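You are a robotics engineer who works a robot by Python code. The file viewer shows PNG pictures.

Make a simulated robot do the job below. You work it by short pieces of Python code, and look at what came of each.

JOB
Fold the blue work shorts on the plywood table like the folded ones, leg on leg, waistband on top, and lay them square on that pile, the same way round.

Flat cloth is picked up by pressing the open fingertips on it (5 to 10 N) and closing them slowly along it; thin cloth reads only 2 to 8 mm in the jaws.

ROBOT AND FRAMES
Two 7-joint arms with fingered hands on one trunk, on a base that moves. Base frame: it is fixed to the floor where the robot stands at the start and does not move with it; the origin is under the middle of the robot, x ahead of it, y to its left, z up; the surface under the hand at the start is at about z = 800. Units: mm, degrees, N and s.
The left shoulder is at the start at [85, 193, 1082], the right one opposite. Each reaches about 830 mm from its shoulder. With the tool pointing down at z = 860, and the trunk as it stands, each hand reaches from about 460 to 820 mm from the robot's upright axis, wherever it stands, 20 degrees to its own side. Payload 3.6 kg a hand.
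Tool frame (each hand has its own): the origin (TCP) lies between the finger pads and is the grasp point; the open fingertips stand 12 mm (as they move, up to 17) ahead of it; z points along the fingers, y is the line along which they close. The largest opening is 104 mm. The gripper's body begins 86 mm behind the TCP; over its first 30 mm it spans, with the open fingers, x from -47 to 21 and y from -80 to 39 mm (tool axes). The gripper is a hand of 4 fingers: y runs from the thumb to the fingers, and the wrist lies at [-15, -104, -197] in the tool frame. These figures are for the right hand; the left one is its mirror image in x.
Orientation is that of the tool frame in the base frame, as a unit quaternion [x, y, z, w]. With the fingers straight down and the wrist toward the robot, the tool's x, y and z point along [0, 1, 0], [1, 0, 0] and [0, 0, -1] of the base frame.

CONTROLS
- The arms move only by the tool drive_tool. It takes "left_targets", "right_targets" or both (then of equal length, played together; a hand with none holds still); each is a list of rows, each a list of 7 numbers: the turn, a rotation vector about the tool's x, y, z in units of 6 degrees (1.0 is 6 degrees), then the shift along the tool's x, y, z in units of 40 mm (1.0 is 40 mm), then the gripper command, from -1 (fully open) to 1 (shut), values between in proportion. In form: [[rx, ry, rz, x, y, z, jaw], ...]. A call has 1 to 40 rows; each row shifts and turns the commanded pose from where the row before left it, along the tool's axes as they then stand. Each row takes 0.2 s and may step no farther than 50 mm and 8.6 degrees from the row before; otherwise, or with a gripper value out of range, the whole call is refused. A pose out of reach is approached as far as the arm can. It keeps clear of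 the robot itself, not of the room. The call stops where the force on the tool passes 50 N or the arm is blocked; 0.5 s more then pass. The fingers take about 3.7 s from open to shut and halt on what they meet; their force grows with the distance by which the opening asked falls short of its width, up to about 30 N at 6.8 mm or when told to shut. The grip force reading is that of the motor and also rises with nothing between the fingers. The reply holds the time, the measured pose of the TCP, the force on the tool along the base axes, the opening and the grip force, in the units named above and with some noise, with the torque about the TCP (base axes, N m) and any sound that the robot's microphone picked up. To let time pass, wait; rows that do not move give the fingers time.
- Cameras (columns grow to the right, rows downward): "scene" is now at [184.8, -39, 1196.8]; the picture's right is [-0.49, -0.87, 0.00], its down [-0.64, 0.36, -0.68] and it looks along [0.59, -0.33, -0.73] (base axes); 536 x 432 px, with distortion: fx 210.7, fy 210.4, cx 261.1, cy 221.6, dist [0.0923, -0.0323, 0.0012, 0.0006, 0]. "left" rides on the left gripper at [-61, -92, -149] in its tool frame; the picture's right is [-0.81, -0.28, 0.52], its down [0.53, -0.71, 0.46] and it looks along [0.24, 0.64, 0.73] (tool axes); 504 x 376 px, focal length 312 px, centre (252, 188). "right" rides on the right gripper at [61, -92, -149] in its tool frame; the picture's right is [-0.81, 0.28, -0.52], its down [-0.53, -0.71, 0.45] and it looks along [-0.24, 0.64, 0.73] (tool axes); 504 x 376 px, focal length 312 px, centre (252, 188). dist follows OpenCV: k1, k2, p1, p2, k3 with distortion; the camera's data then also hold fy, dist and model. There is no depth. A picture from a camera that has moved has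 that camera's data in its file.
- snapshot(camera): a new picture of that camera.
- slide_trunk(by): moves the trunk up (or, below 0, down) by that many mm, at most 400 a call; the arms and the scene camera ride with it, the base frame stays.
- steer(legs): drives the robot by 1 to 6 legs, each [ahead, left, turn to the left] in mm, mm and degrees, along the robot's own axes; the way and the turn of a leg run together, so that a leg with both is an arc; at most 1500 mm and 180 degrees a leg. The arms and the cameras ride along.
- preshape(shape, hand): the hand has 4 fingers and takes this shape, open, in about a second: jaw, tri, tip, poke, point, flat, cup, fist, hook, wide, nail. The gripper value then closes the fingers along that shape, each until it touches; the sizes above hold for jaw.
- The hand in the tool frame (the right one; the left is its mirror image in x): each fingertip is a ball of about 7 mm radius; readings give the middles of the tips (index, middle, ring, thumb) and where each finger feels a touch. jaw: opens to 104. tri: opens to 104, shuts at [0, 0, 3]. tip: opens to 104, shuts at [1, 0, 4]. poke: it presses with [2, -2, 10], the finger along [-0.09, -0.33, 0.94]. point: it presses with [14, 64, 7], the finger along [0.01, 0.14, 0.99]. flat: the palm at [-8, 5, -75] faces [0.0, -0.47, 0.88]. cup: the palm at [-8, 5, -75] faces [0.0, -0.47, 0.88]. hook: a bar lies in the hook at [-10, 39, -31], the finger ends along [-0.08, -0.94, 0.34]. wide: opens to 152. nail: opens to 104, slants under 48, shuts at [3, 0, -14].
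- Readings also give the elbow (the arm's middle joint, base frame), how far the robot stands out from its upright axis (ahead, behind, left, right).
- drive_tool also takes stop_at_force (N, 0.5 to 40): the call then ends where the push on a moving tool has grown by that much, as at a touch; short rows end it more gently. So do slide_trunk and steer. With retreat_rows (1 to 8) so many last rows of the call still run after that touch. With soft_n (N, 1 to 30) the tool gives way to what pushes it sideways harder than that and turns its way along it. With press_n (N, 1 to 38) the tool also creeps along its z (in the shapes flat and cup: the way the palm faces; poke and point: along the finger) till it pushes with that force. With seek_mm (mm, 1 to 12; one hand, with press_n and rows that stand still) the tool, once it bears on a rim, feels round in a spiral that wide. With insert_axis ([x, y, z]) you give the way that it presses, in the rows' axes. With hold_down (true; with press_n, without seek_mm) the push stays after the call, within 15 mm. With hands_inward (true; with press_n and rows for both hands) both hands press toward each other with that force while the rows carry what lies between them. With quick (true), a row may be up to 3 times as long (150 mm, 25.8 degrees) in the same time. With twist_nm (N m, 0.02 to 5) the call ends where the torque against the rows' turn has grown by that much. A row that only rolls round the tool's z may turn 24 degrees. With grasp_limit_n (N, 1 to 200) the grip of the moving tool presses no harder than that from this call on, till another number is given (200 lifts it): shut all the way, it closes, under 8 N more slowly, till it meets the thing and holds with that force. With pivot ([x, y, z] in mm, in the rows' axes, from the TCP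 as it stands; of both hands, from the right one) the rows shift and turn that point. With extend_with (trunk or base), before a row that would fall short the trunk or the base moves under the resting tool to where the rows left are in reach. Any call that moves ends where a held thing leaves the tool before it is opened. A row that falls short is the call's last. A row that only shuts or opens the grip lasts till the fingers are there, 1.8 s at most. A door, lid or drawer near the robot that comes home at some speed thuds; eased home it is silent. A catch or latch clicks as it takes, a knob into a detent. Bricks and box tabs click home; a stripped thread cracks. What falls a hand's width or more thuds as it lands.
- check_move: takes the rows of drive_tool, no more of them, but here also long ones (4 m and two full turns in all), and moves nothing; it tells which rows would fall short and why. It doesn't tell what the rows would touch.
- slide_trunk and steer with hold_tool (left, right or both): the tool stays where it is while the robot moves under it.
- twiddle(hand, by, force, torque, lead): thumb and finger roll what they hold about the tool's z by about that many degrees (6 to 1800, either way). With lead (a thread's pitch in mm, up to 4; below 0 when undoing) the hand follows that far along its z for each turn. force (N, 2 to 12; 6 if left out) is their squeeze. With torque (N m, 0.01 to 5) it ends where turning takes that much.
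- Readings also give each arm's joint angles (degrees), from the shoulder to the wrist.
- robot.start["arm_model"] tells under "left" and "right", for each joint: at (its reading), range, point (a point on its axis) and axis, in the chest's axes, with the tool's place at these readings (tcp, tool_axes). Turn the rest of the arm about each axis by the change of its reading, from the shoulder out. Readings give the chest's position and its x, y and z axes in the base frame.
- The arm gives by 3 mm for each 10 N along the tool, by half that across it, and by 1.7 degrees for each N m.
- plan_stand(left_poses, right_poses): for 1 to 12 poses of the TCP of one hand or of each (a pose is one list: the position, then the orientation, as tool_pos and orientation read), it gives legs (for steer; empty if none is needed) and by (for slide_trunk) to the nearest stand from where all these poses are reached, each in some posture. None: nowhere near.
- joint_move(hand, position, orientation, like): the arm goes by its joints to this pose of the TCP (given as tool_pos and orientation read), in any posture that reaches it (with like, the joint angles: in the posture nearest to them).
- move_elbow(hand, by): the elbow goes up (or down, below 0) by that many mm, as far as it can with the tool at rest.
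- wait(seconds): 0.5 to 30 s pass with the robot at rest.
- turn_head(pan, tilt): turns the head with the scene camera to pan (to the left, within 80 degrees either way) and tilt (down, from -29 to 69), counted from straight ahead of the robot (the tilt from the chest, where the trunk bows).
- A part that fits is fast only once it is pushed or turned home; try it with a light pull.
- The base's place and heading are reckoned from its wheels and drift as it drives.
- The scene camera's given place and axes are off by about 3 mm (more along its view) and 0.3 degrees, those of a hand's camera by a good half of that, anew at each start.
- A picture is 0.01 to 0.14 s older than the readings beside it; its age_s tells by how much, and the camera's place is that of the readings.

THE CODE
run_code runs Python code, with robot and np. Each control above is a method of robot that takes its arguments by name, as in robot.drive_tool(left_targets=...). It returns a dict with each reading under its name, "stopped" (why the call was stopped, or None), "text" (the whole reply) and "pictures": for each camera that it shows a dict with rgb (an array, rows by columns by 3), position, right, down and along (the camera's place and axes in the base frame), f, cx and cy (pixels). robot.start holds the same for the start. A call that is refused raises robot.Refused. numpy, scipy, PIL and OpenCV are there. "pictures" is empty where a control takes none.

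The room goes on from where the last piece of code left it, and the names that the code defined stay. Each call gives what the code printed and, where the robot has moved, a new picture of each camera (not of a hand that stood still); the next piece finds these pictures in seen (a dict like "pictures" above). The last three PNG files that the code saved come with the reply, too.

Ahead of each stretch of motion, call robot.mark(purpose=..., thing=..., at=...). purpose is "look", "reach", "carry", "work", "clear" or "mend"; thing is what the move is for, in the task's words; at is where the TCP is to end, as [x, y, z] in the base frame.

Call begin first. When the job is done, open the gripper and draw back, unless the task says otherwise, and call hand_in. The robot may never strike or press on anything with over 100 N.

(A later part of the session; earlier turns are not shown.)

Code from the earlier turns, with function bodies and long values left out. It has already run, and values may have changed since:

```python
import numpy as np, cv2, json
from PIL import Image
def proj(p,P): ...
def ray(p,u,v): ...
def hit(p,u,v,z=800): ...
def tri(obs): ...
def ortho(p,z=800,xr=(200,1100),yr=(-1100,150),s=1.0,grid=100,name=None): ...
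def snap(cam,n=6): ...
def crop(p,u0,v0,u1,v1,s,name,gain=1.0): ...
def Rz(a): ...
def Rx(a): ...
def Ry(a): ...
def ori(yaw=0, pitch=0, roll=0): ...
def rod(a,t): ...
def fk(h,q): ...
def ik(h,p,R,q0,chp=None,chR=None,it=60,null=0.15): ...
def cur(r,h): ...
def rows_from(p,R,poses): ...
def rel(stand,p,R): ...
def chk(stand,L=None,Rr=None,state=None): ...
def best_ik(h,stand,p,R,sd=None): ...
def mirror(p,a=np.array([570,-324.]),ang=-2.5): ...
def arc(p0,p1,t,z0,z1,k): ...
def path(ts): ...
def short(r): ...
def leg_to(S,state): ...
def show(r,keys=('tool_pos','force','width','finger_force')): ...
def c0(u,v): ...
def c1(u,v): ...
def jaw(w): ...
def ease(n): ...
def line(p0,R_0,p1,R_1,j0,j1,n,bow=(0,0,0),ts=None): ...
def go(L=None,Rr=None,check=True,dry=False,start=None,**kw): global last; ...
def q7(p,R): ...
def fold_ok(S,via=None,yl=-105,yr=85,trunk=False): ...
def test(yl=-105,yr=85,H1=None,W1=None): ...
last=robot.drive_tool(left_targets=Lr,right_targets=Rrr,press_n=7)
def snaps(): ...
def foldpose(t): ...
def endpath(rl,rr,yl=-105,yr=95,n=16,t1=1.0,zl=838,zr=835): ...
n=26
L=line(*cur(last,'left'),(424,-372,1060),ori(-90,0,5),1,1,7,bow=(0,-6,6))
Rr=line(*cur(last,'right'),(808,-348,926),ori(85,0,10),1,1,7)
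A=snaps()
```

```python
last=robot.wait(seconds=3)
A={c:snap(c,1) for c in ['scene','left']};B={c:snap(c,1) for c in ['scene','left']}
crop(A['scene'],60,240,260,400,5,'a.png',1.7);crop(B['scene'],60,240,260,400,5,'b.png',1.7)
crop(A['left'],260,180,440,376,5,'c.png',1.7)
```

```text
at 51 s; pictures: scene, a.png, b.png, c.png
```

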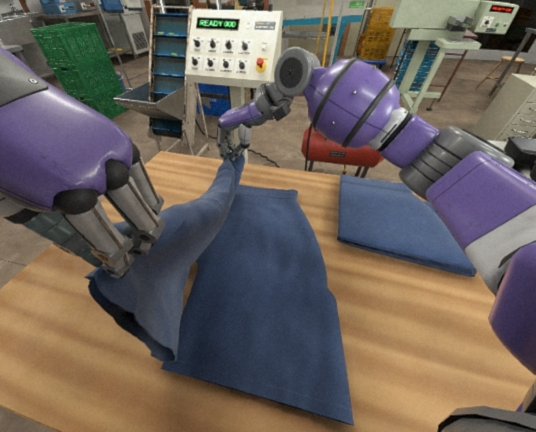

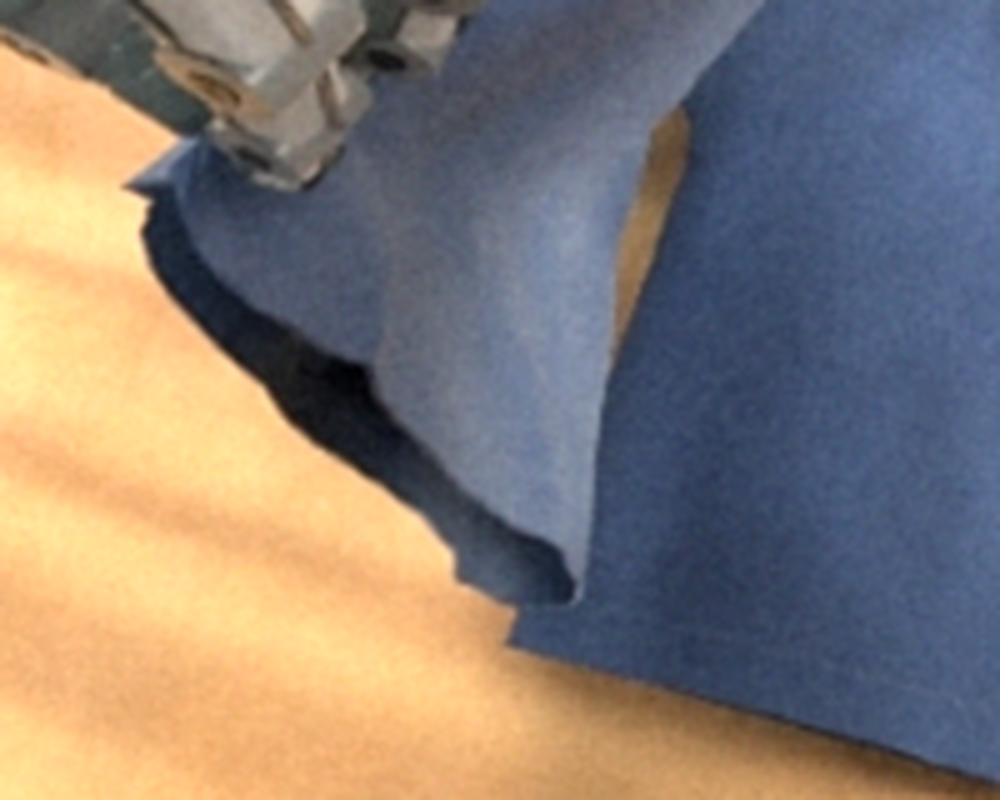

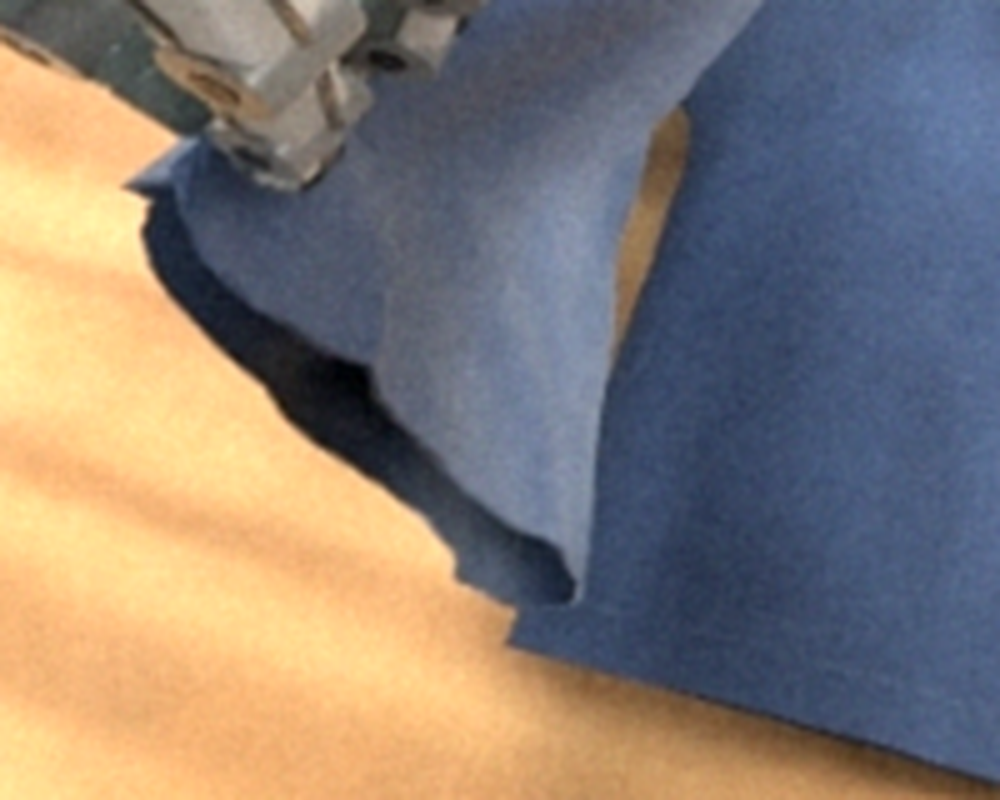

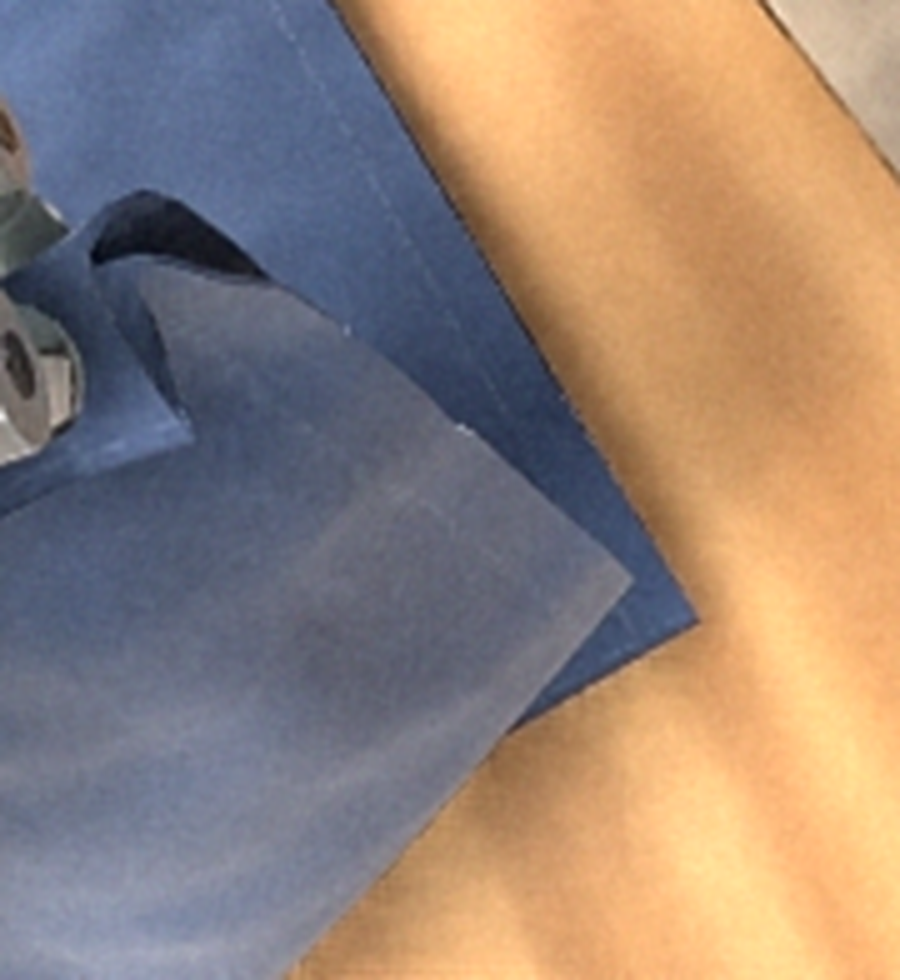

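```python
sc=A['scene'];lf=A['left']
def cc(p,u0,v0,s,u,v): return (p,u0+u/s-0.5,v0+v/s-0.5)
print(tri([cc(sc,60,240,5,457,580),cc(lf,260,180,5,635,578)]))
print(tri([cc(sc,60,240,5,577,600),cc(lf,260,180,5,635,578)]))
print(tri([cc(sc,60,240,5,506,644),cc(lf,260,180,5,700,622)]))
print(tri([cc(sc,60,240,5,122,187),cc(lf,260,180,5,192,440)]))
ortho(sc,z=804,name='o1.png',xr=(250,1050),yr=(-1000,-200),s=1.3)
```

```text
(array([ 389.09563746, -353.38094608,  858.67768954]), [array([-1.1,  2.2]), array([-2.4,  0.9])])
(array([ 395.65546253, -364.05993373,  796.61524203]), [array([-1.7,  3.7]), array([-4. ,  1.4])])
(array([ 384.64997281, -349.06483297,  798.03050149]), [array([-0.6,  1.2]), array([-1.3,  0.5])])
(array([ 410.39053572, -357.03017283, 1040.89408916]), [array([-0.1,  0.2]), array([-0.3,  0.1])])
at 51 s; pictures: o1.png
```

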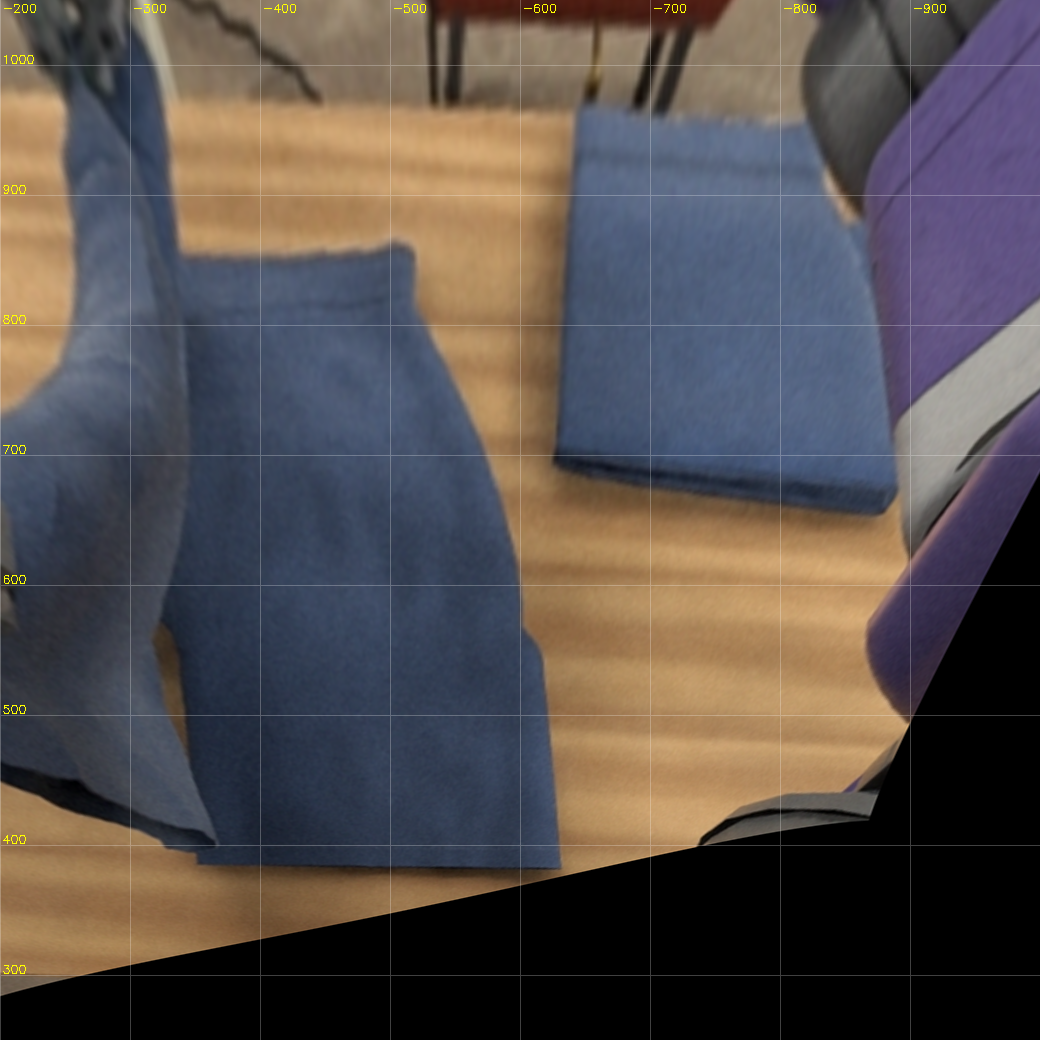

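```python
from scipy.interpolate import CubicSpline, PchipInterpolator
def spline(pts,n,ts=None):
    pts=np.array(pts,float); d=np.r_[0,np.cumsum(np.linalg.norm(np.diff(pts[:,:3],axis=0),axis=1))]; d/=d[-1]
    return PchipInterpolator(d,pts)(np.minimum(ease(n) if ts is None else ts,1))
robot.mark(purpose='work',thing='lay the left leg on the right leg',at=[421,-577,842])
#      x    y     z    yaw roll | x y z yaw roll
K=[[423,-372,1059,-90,5, 808,-348,926,85,10],
   [418,-361,1050,-90,5, 808,-346,925,85,10],
   [417,-378,1024,-92,6, 808,-358,918,86,13],
   [418,-415,995,-96,9, 808,-375,908,88,17],
   [419,-468,955,-102,14, 807,-396,893,90,24],
   [420,-520,908,-108,20, 807,-418,873,92,31],
   [421,-558,868,-113,25, 807,-434,854,94,37],
   [421,-577,842,-115,28, 807,-442,840,95,40]]
Q=spline(K,26)
L=[(q[:3],ori(q[3],0,q[4]),1) for q in Q];Rr=[(q[5:8],ori(q[8],0,q[9]),1) for q in Q]
r=go(L,Rr)
A=snaps()
ortho(A['scene'],z=808,name='o1.png',xr=(330,600),yr=(-700,-280),s=2.5,grid=50)
```

```text
t 56.9 stopped None base [188.6, -606.9, 41.2]
  left ('tool_pos', [421.3, -577.5, 842.9]) ('force', [0.1, 0.1, -0.2]) ('width', 1.3) ('finger_force', 30.1)
  right ('tool_pos', [806.9, -442.1, 839.6]) ('force', [-0.2, 0.0, -0.1]) ('width', 3.9) ('finger_force', 30.2)
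at 57 s; pictures: scene, right, left, o1.png
```

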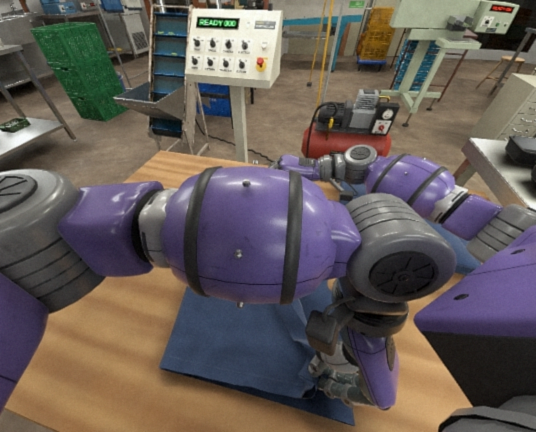

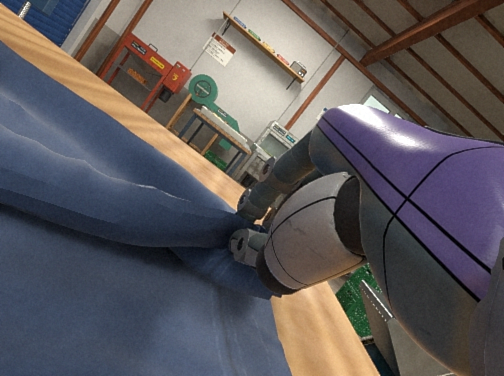

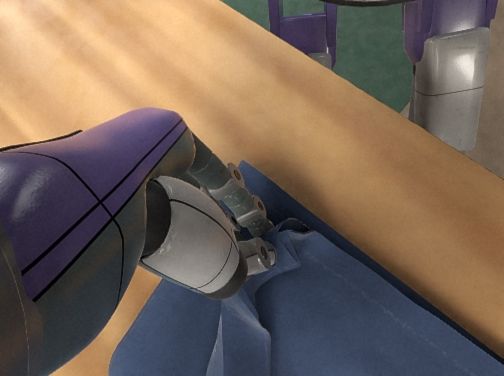

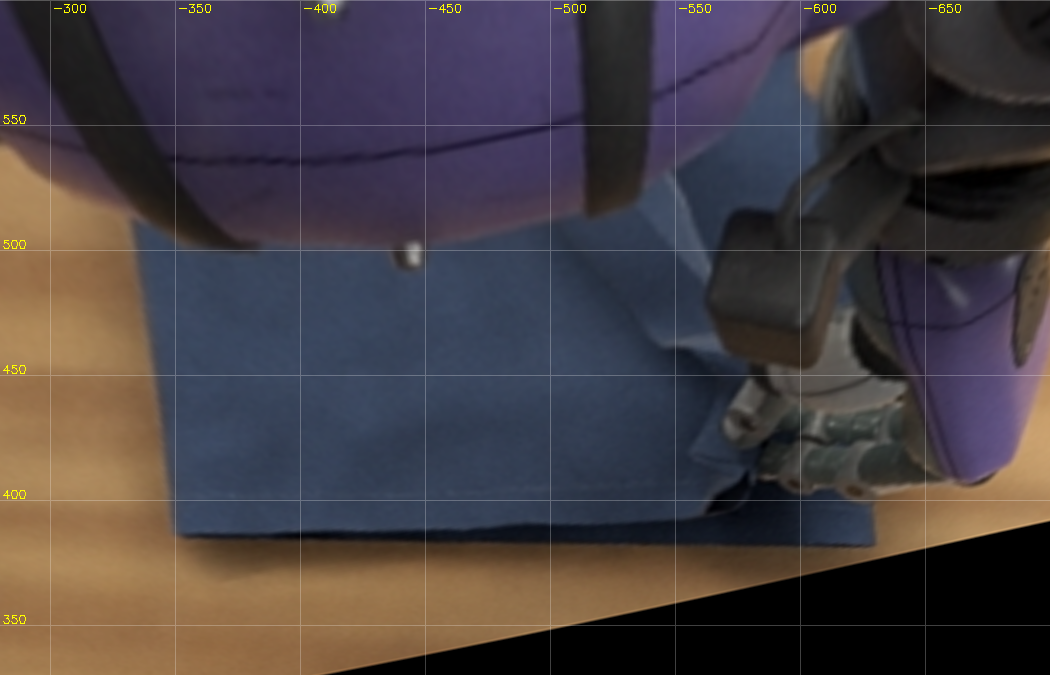

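```python
robot.mark(purpose='clear',thing='let go of the folded-over leg',at=[418,-592,850])
J6=jaw(56)
L=line(*cur(last,'left'),(418,-592,848),ori(-113,0,18),0.8,J6,11)
Rr=line(*cur(last,'right'),(808,-460,846),ori(95,0,24),0.8,J6,11)
L=[(p,R,max(J6,1-0.14*(i+1))) for i,(p,R,j) in enumerate(L)];Rr=[(p,R,max(J6,1-0.14*(i+1))) for i,(p,R,j) in enumerate(Rr)]
r=go(L,Rr)
```

```text
t 59.5 stopped None base [188.6, -606.9, 41.2]
  left ('tool_pos', [417.5, -591.9, 847.9]) ('force', [-0.1, -0.1, -0.1]) ('width', 52.8) ('finger_force', 0.1)
  right ('tool_pos', [808.2, -460.3, 846.4]) ('force', [-0.1, 0.0, -0.1]) ('width', 55.5) ('finger_force', 0.1)
at 60 s; pictures: scene, right, left
```

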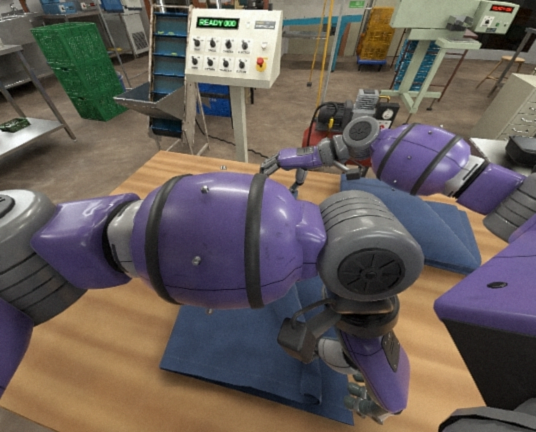

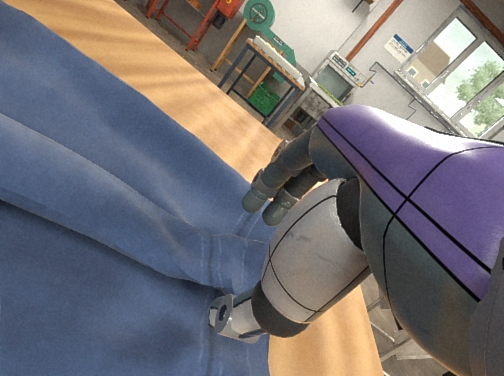

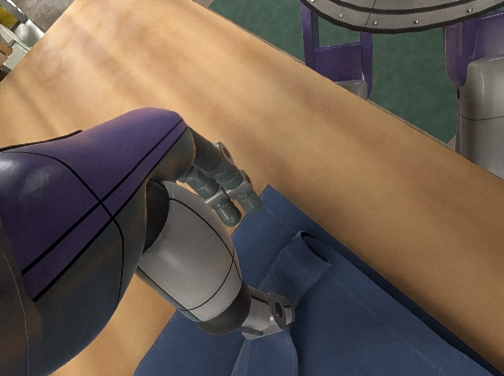

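```python
A=snaps()
crop(A['left'],120,160,400,376,4,'a.png',1.9);crop(A['right'],0,60,330,376,4,'b.png',1.6)
o1=ortho(A['left'],z=815,xr=(350,900),yr=(-700,-280),s=1.8,grid=50);o2=ortho(A['right'],z=815,xr=(350,900),yr=(-700,-280),s=1.8,grid=50)
Image.fromarray(np.clip(np.hstack([o1,o2])*1.5,0,255).astype(np.uint8)).save('o.png')
```

```text
at 60 s; pictures: a.png, b.png, o.png
```

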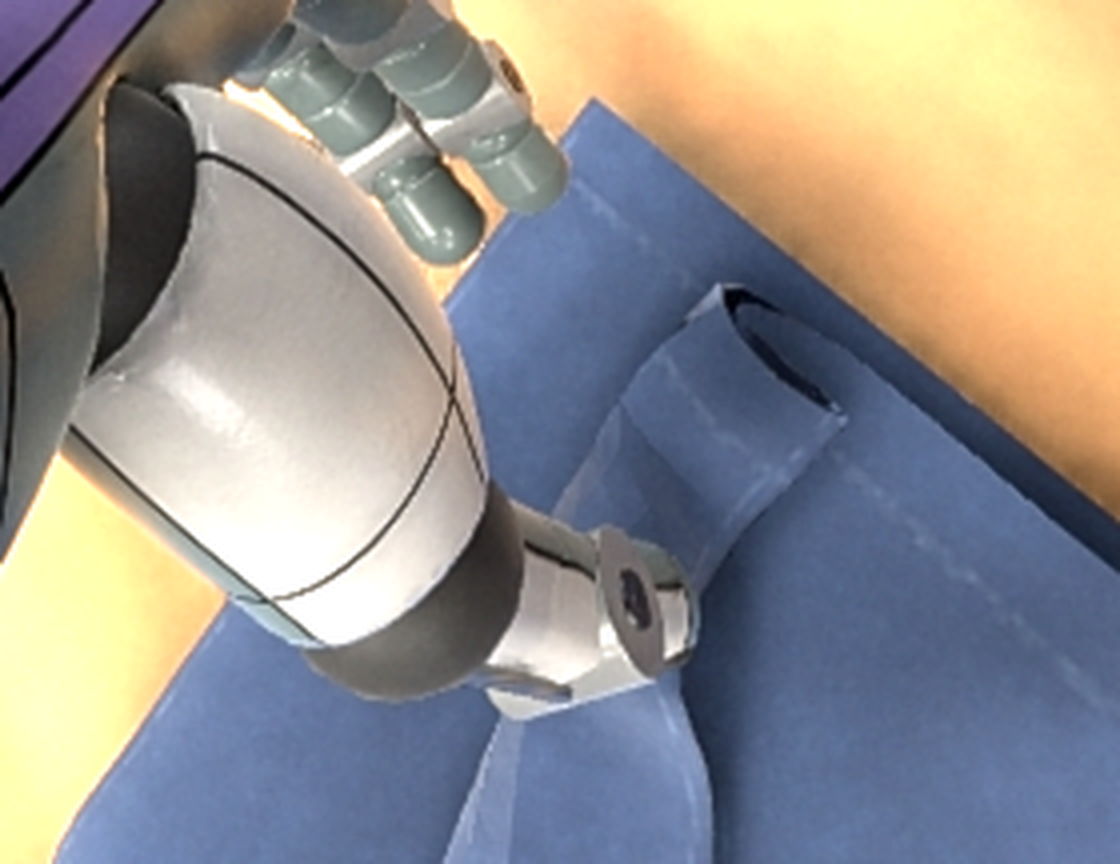

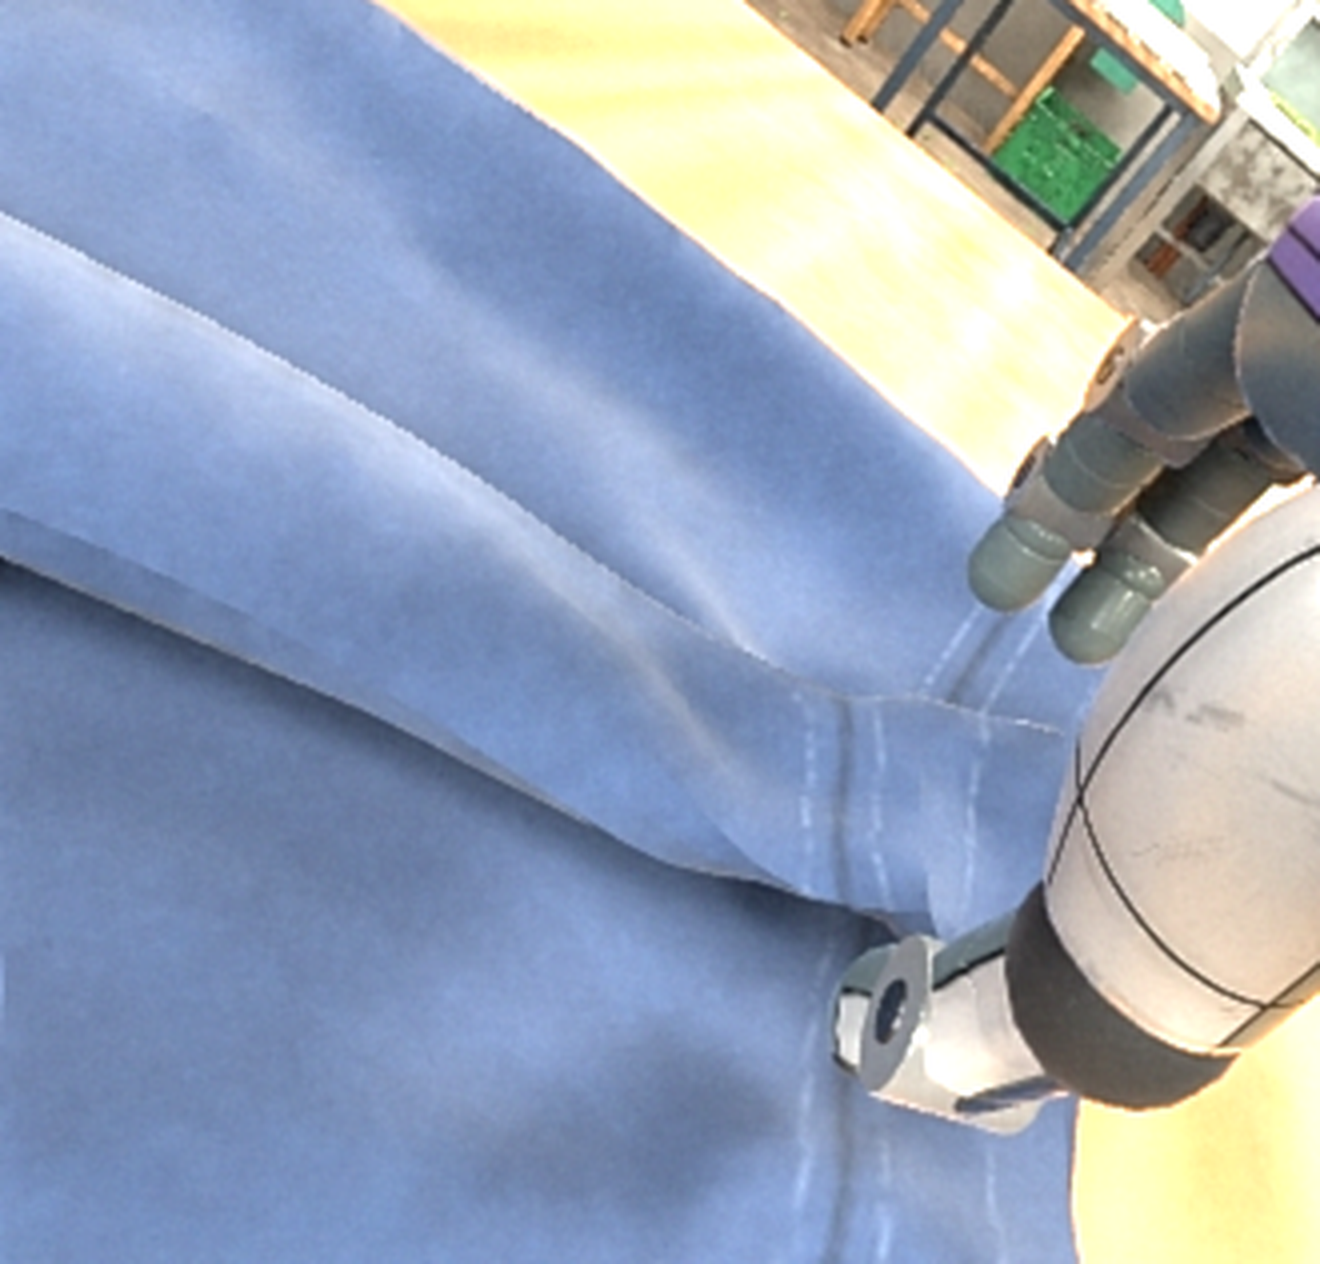

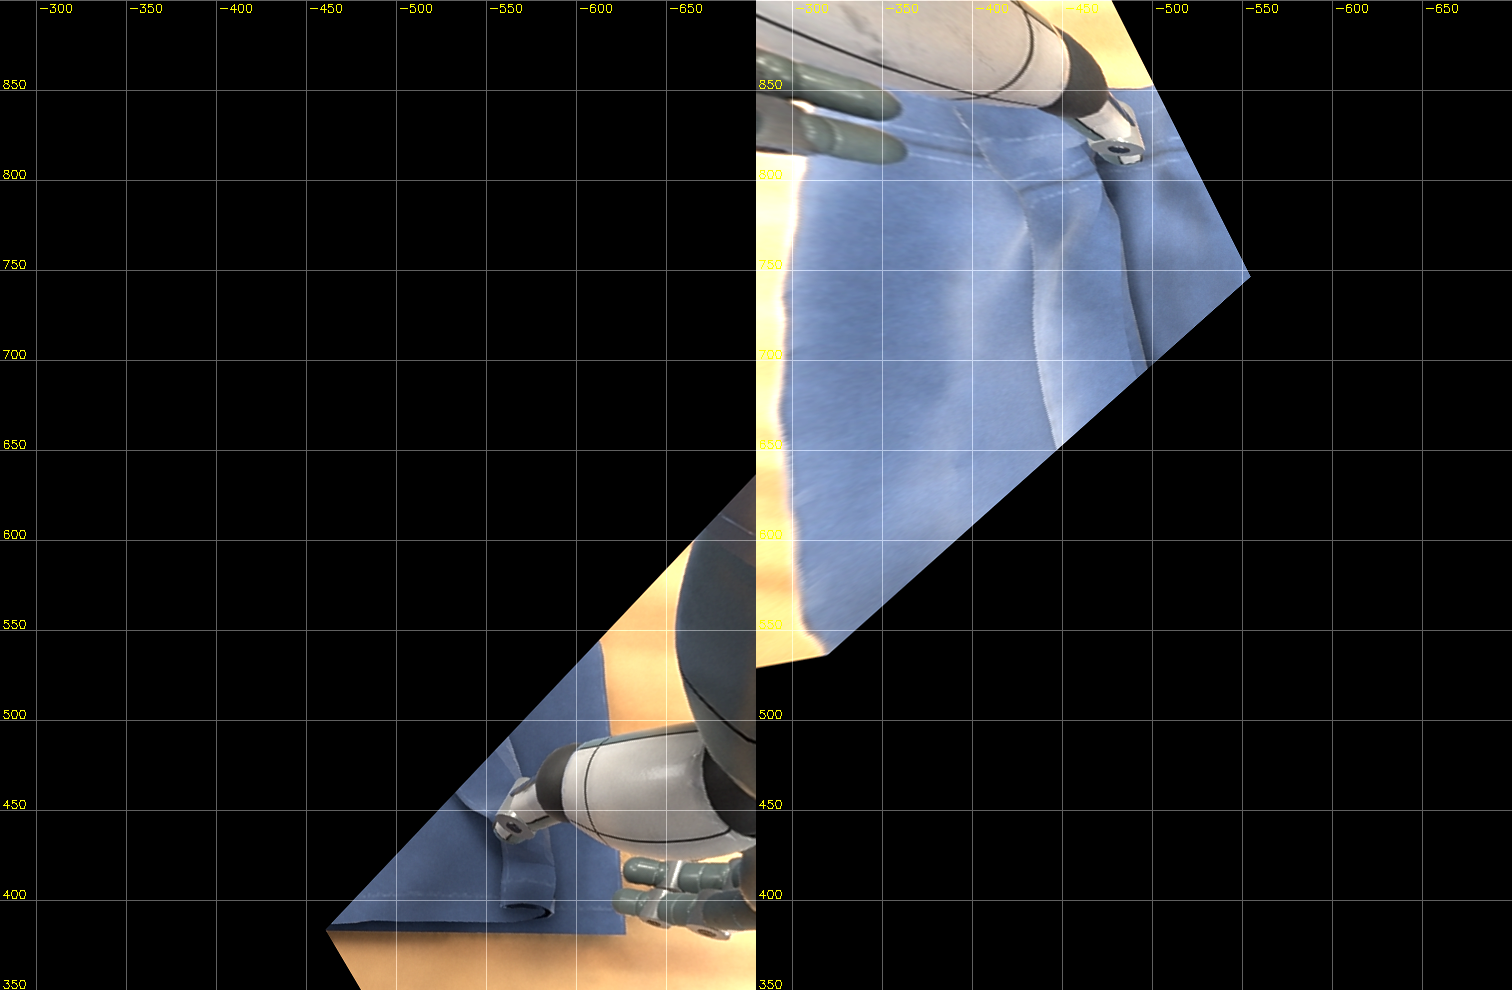

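```python
def tcp_for(tip,R,off): return np.array(tip,float)-R@np.array(off,float)
J7=jaw(70)
RL=ori(-74,15);RR=ori(104,-15)
offL=(0,-43,3);offR=(-3,42,4)
sL0=np.array([491,-476,817.]);sL1=np.array([533,-620,816.])
sR0=np.array([731,-410,818.]);sR1=np.array([771,-550,816.])
up=np.array([0,0,1.])
La=line(*cur(last,'left'),tcp_for(sL0+12*up,RL,offL),RL,J6,J7,11,bow=(0,0,22))+line(tcp_for(sL0+12*up,RL,offL),RL,tcp_for(sL0+2*up,RL,offL),RL,J7,J7,2)
Ra=line(*cur(last,'right'),tcp_for(sR0+12*up,RR,offR),RR,J6,J7,11,bow=(0,0,26))+line(tcp_for(sR0+12*up,RR,offR),RR,tcp_for(sR0+2*up,RR,offR),RR,J7,J7,2)
Ls=line(La[-1][0],RL,tcp_for(sL1,RL,offL),RL,J7,J7,12);Rs=line(Ra[-1][0],RR,tcp_for(sR1,RR,offR),RR,J7,J7,12)
go(La+Ls,Ra+Rs,dry=True)
robot.mark(purpose='mend',thing='turned-back outer edge of the top leg',at=list(map(float,La[-1][0])))
c=robot.check_move(left_targets=rows_from(*cur(last,'left'),La+Ls),right_targets=rows_from(*cur(last,'right'),Ra+Rs))
if 'every row' in c['text']: r=go(La,Ra)
```

```text
left_targets 25 max step 17.0 6.3
right_targets 25 max step 16.5 5.0
every row is in reach
left fingertips at the last pose, as now bent (base frame): [[547.0, -695.0, 835.0], [564.0, -691.0, 835.0], [580.0, -685.0, 839.0], [536.0, -628.0, 818.0]]
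right fingertips at the last pose, as now bent (base frame): [[764.0, -559.0, 819.0], [780.0, -555.0, 819.0], [796.0, -549.0, 821.0], [786.0, -624.0, 838.0]]
t 62.6 stopped None base [188.6, -606.9, 41.2]
  left ('tool_pos', [502.9, -516.2, 833.2]) ('force', [-0.5, -0.3, 0.1]) ('width', 71.6) ('finger_force', 0.1)
  right ('tool_pos', [737.3, -449.4, 835.1]) ('force', [0.3, 0.1, -0.3]) ('width', 69.8) ('finger_force', 0.1)
at 63 s; pictures: scene, right, left
```

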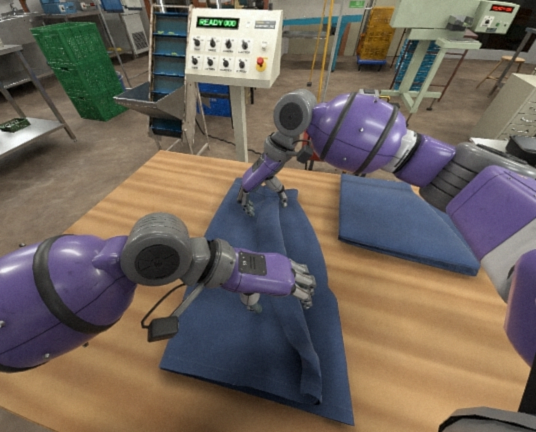

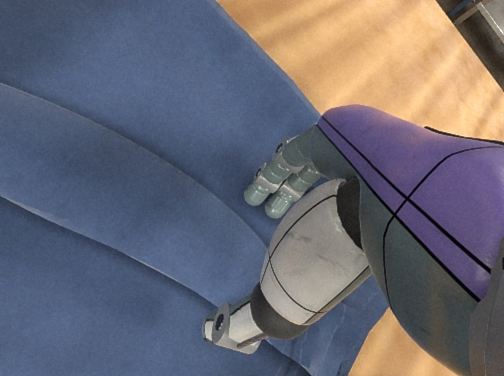

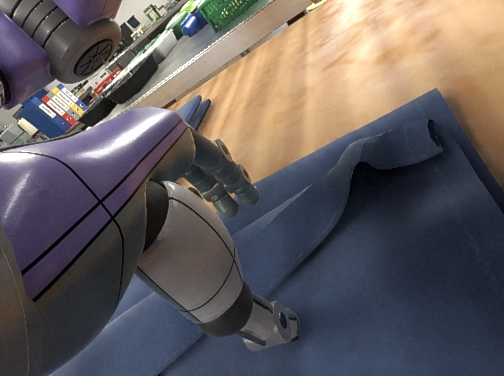

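```python
A=snaps()
crop(A['left'],100,80,504,376,3,'a.png',2.0);crop(A['scene'],180,150,380,432,4,'b.png',1.8)
o1=ortho(A['left'],z=815,xr=(350,900),yr=(-700,-280),s=1.5,grid=50);o2=ortho(A['right'],z=815,xr=(350,900),yr=(-700,-280),s=1.5,grid=50);o3=ortho(A['scene'],z=815,xr=(350,900),yr=(-700,-280),s=1.5,grid=50)
Image.fromarray(np.clip(np.hstack([o1,o2,o3])*1.6,0,255).astype(np.uint8)).save('o.png')
def tips(r,h):
    p,R=cur(r,h); return np.round(p+np.array(r[h+'_fingertips'])@R.T,1)
print(tips(last,'left'),tips(last,'right'));print([l for l in last['text'].split('\n') if 'touch' in l or 'feel' in l])
```

```text
[[ 508.4 -556.3  840.1]
 [ 524.5 -553.6  841.2]
 [ 540.8 -547.3  844.4]
 [ 493.1 -478.1  819. ]] [[ 722.7 -413.2  819.3]
 [ 737.9 -408.7  820.2]
 [ 755.1 -404.3  822.8]
 [ 747.7 -489.4  843.4]]
[]
at 63 s; pictures: a.png, b.png, o.png
```

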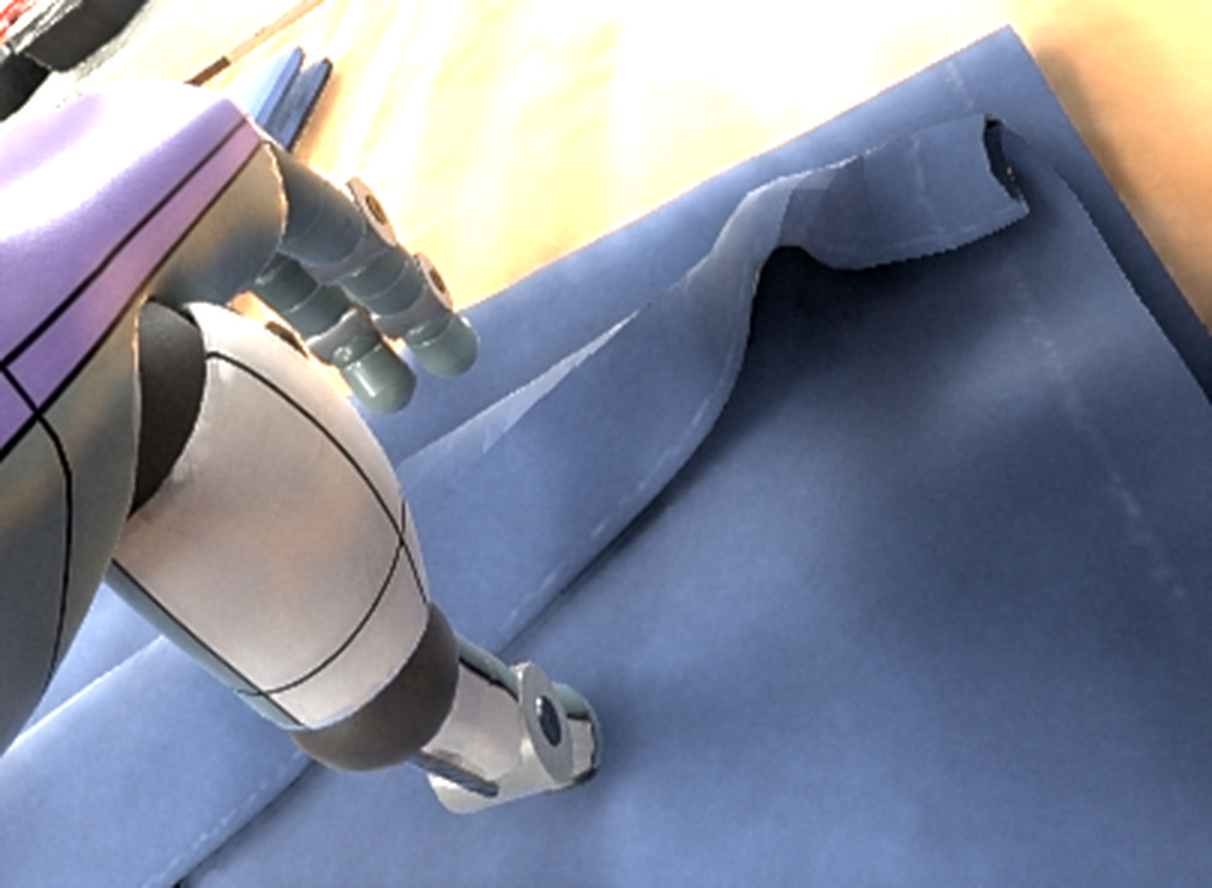

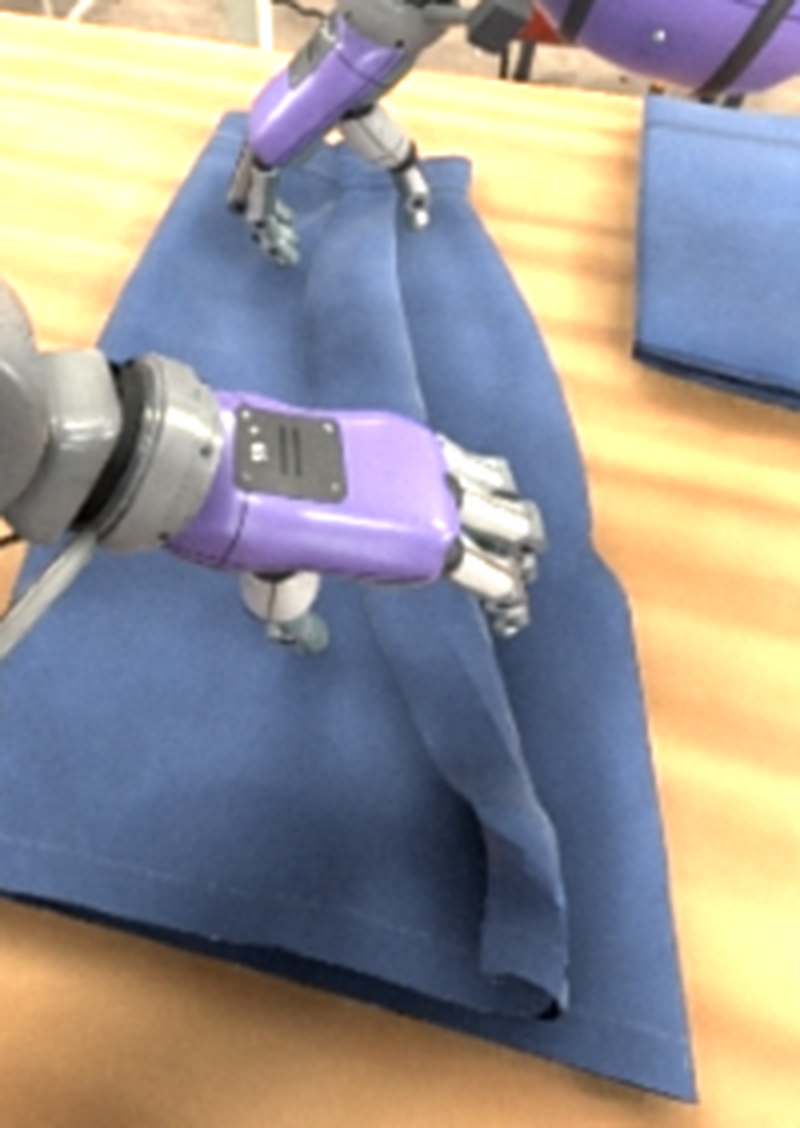

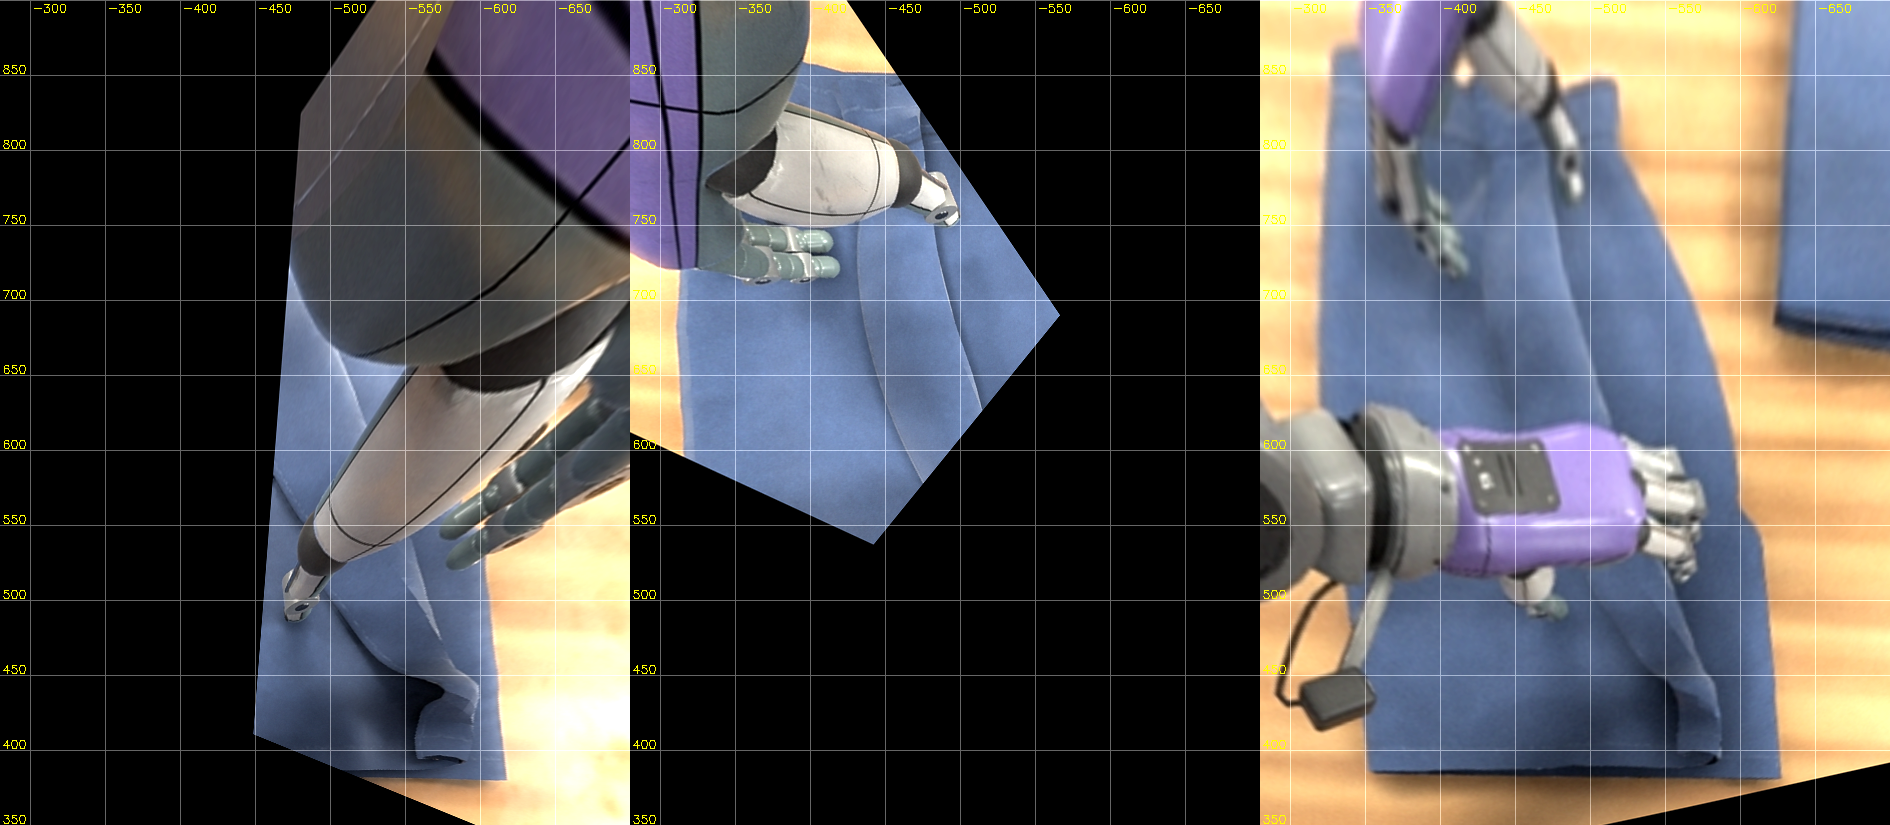

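```python
robot.mark(purpose='mend',thing='stroke the turned-back edge of the top leg open',at=[485,-678,834])
QL=spline([[493,-478,819],[464,-510,816.5],[448,-543,816],[454,-582,817],[473,-640,819]],20)
QR=spline([[731,-411,819.5],[734,-422,816],[750,-478,816],[772,-556,816]],20)
L=[(tcp_for(q,RL,offL),RL,J7) for q in QL];Rr=[(tcp_for(q,RR,offR),RR,J7) for q in QR]
r=go(L,Rr)
A=snaps()
ortho(A['scene'],z=810,xr=(330,920),yr=(-750,-280),s=1.8,grid=50,name='o.png')
```

```text
t 66.9 stopped None base [188.6, -606.9, 41.2]
  left ('tool_pos', [483.2, -679.7, 832.6]) ('force', [-0.3, -0.2, -0.2]) ('width', 71.7) ('finger_force', 0.1)
  right ('tool_pos', [778.7, -595.1, 831.0]) ('force', [-0.2, 0.1, -0.6]) ('width', 70.0) ('finger_force', 0.0)
at 67 s; pictures: scene, right, left, o.png
```

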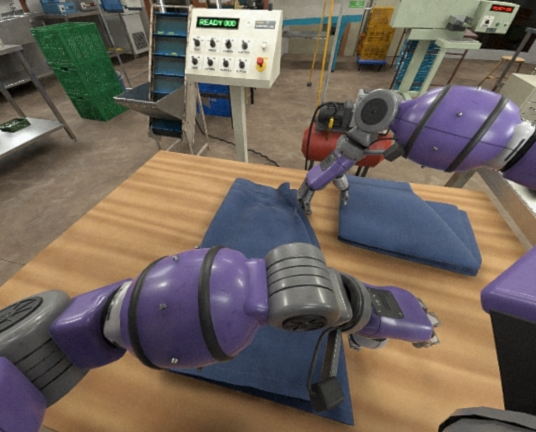

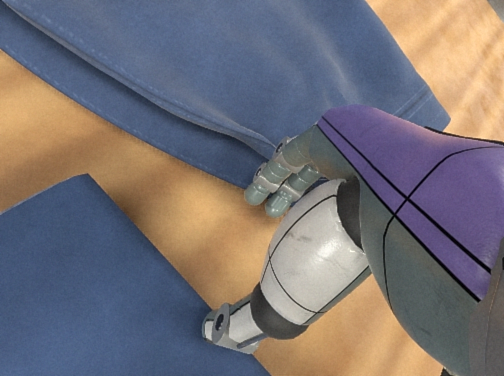

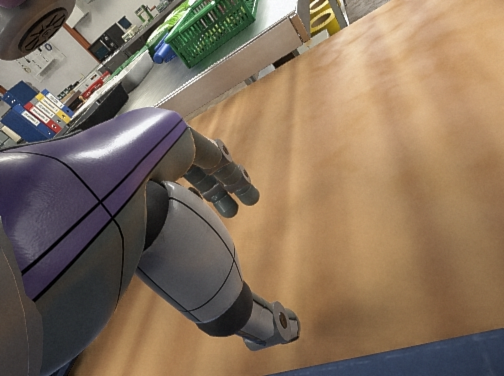

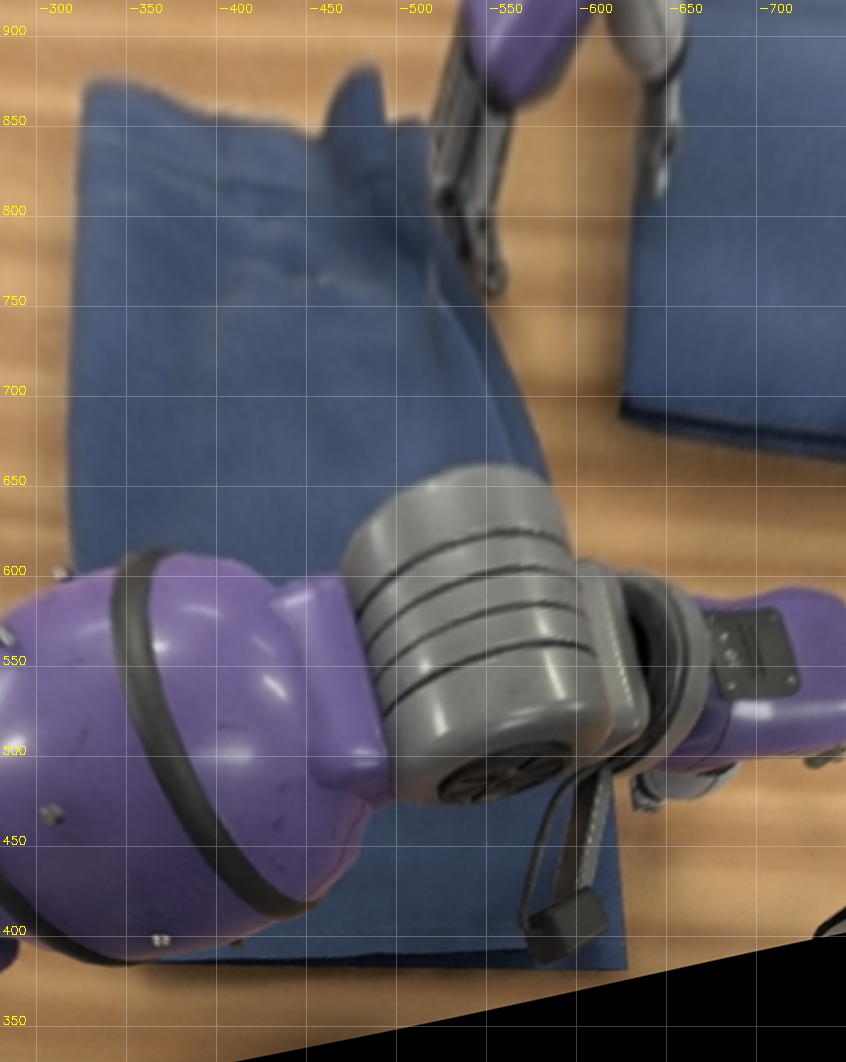

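```python
def step2_path(gy=(-355,-557),tin=5,rl=5,lift_dx=30):
    def pair(c,ang,pitch,half):
        Rw=Rz(ang); c=np.array(c,float)
        return (c+Rw@[0,half,0],Rw@Rx(-rl)@ori(-tin,pitch)),(c+Rw@[0,-half,0],Rw@Rx(rl)@ori(tin,pitch))
    m=(gy[0]+gy[1])/2;h=(gy[0]-gy[1])/2
    K=[((603,m,900),0,0),((603,m,815),0,0),((603,m,900),0,0),((603+lift_dx/2,m,1000),0,5),((603+lift_dx,m,1095),0,12),((720,-600,1105),-2,20),((860,-740,1105),-4.7,25),((935,-775,1085),-4.7,25),((850,-768,990),-4.7,25),((750,-760,900),-4.7,30),((695,-755,850),-4.7,35)]
    P=[pair(*k,h) for k in K]; return [p[0] for p in P],[p[1] for p in P]
for S in [(150,-640,-5),(120,-600,-10),(110,-580,-15),(150,-600,-5),(130,-620,0)]:
    L,Rr=step2_path(); print('S',S)
    ql=[95,55,-60,100,60,-62,15];qr=[95,35,-55,80,50,-62,35]
    out=[]
    for (pl,Rl),(pr,R_) in zip(L,Rr):
        ql,el,ml,ptl=ik('left',*rel(S,pl,Rl),ql); qr,er,mr,ptr=ik('right',*rel(S,pr,R_),qr)
        out.append((round(el),round(ml),round(er),round(mr)))
    print(out)
    Rs=Rz(S[2]); o=np.array([S[0],S[1],0])
    Li=[(o+Rs@np.array([430,100,930]),ori(S[2]-70)),(o+Rs@np.array([480,260,930]),ori(S[2]-20))]; Ri=[(o+Rs@np.array([560,-330,930]),ori(S[2]+40)),(o+Rs@np.array([520,-100,930]),ori(S[2]+10))]
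    print(short(chk(S,Li+L,Ri+Rr)))
```

```text
S (150, -640, -5)
[(0, 10, 0, 25), (0, 11, 0, 29), (0, 10, 0, 28), (0, 13, 0, 25), (0, 20, 0, 22), (0, 25, 0, 28), (0, 41, 0, 45), (0, 34, 0, 47), (0, 45, 0, 50), (0, 27, 0, 22), (0, 18, 0, 13)]
every row is in reach
S (120, -600, -10)
[(0, 9, 0, 29), (0, 11, 0, 33), (0, 9, 0, 31), (0, 13, 0, 29), (0, 20, 0, 26), (0, 28, 0, 34), (0, 43, 0, 45), (0, 30, 0, 17), (0, 46, 0, 56), (0, 33, 0, 35), (0, 24, 0, 24)]
every row is in reach
S (110, -580, -15)
[(0, 8, 0, 30), (0, 10, 0, 31), (0, 8, 0, 31), (0, 11, 0, 30), (0, 18, 0, 29), (0, 25, 0, 38), (0, 41, 0, 40), (0, 34, 39, 19), (0, 45, 0, 50), (0, 33, 0, 43), (0, 24, 0, 31)]
right hand would fall short: row 10 (row 10: the arm is stretched; short by 33.0 mm and 0.0 degrees; another posture of the arm reaches the last pose; with extend_with the robot looks for a place from which the rows are in reach)
S (150, -600, -5)
[(0, 6, 0, 23), (0, 8, 0, 25), (0, 6, 0, 23), (0, 9, 0, 26), (0, 16, 0, 22), (0, 25, 0, 30), (0, 42, 0, 46), (0, 27, 0, 47), (0, 42, 0, 51), (0, 31, 0, 24), (0, 22, 0, 15)]
every row is in reach
S (130, -620, 0)
[(0, 14, 0, 25), (0, 16, 0, 27), (0, 14, 0, 25), (0, 17, 0, 25), (0, 24, 0, 21), (0, 32, 0, 29), (0, 35, 0, 46), (0, 9, 0, 48), (0, 35, 0, 52), (0, 37, 0, 24), (0, 28, 0, 15)]
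every row is in reach
at 67 s; pictures: scene
```

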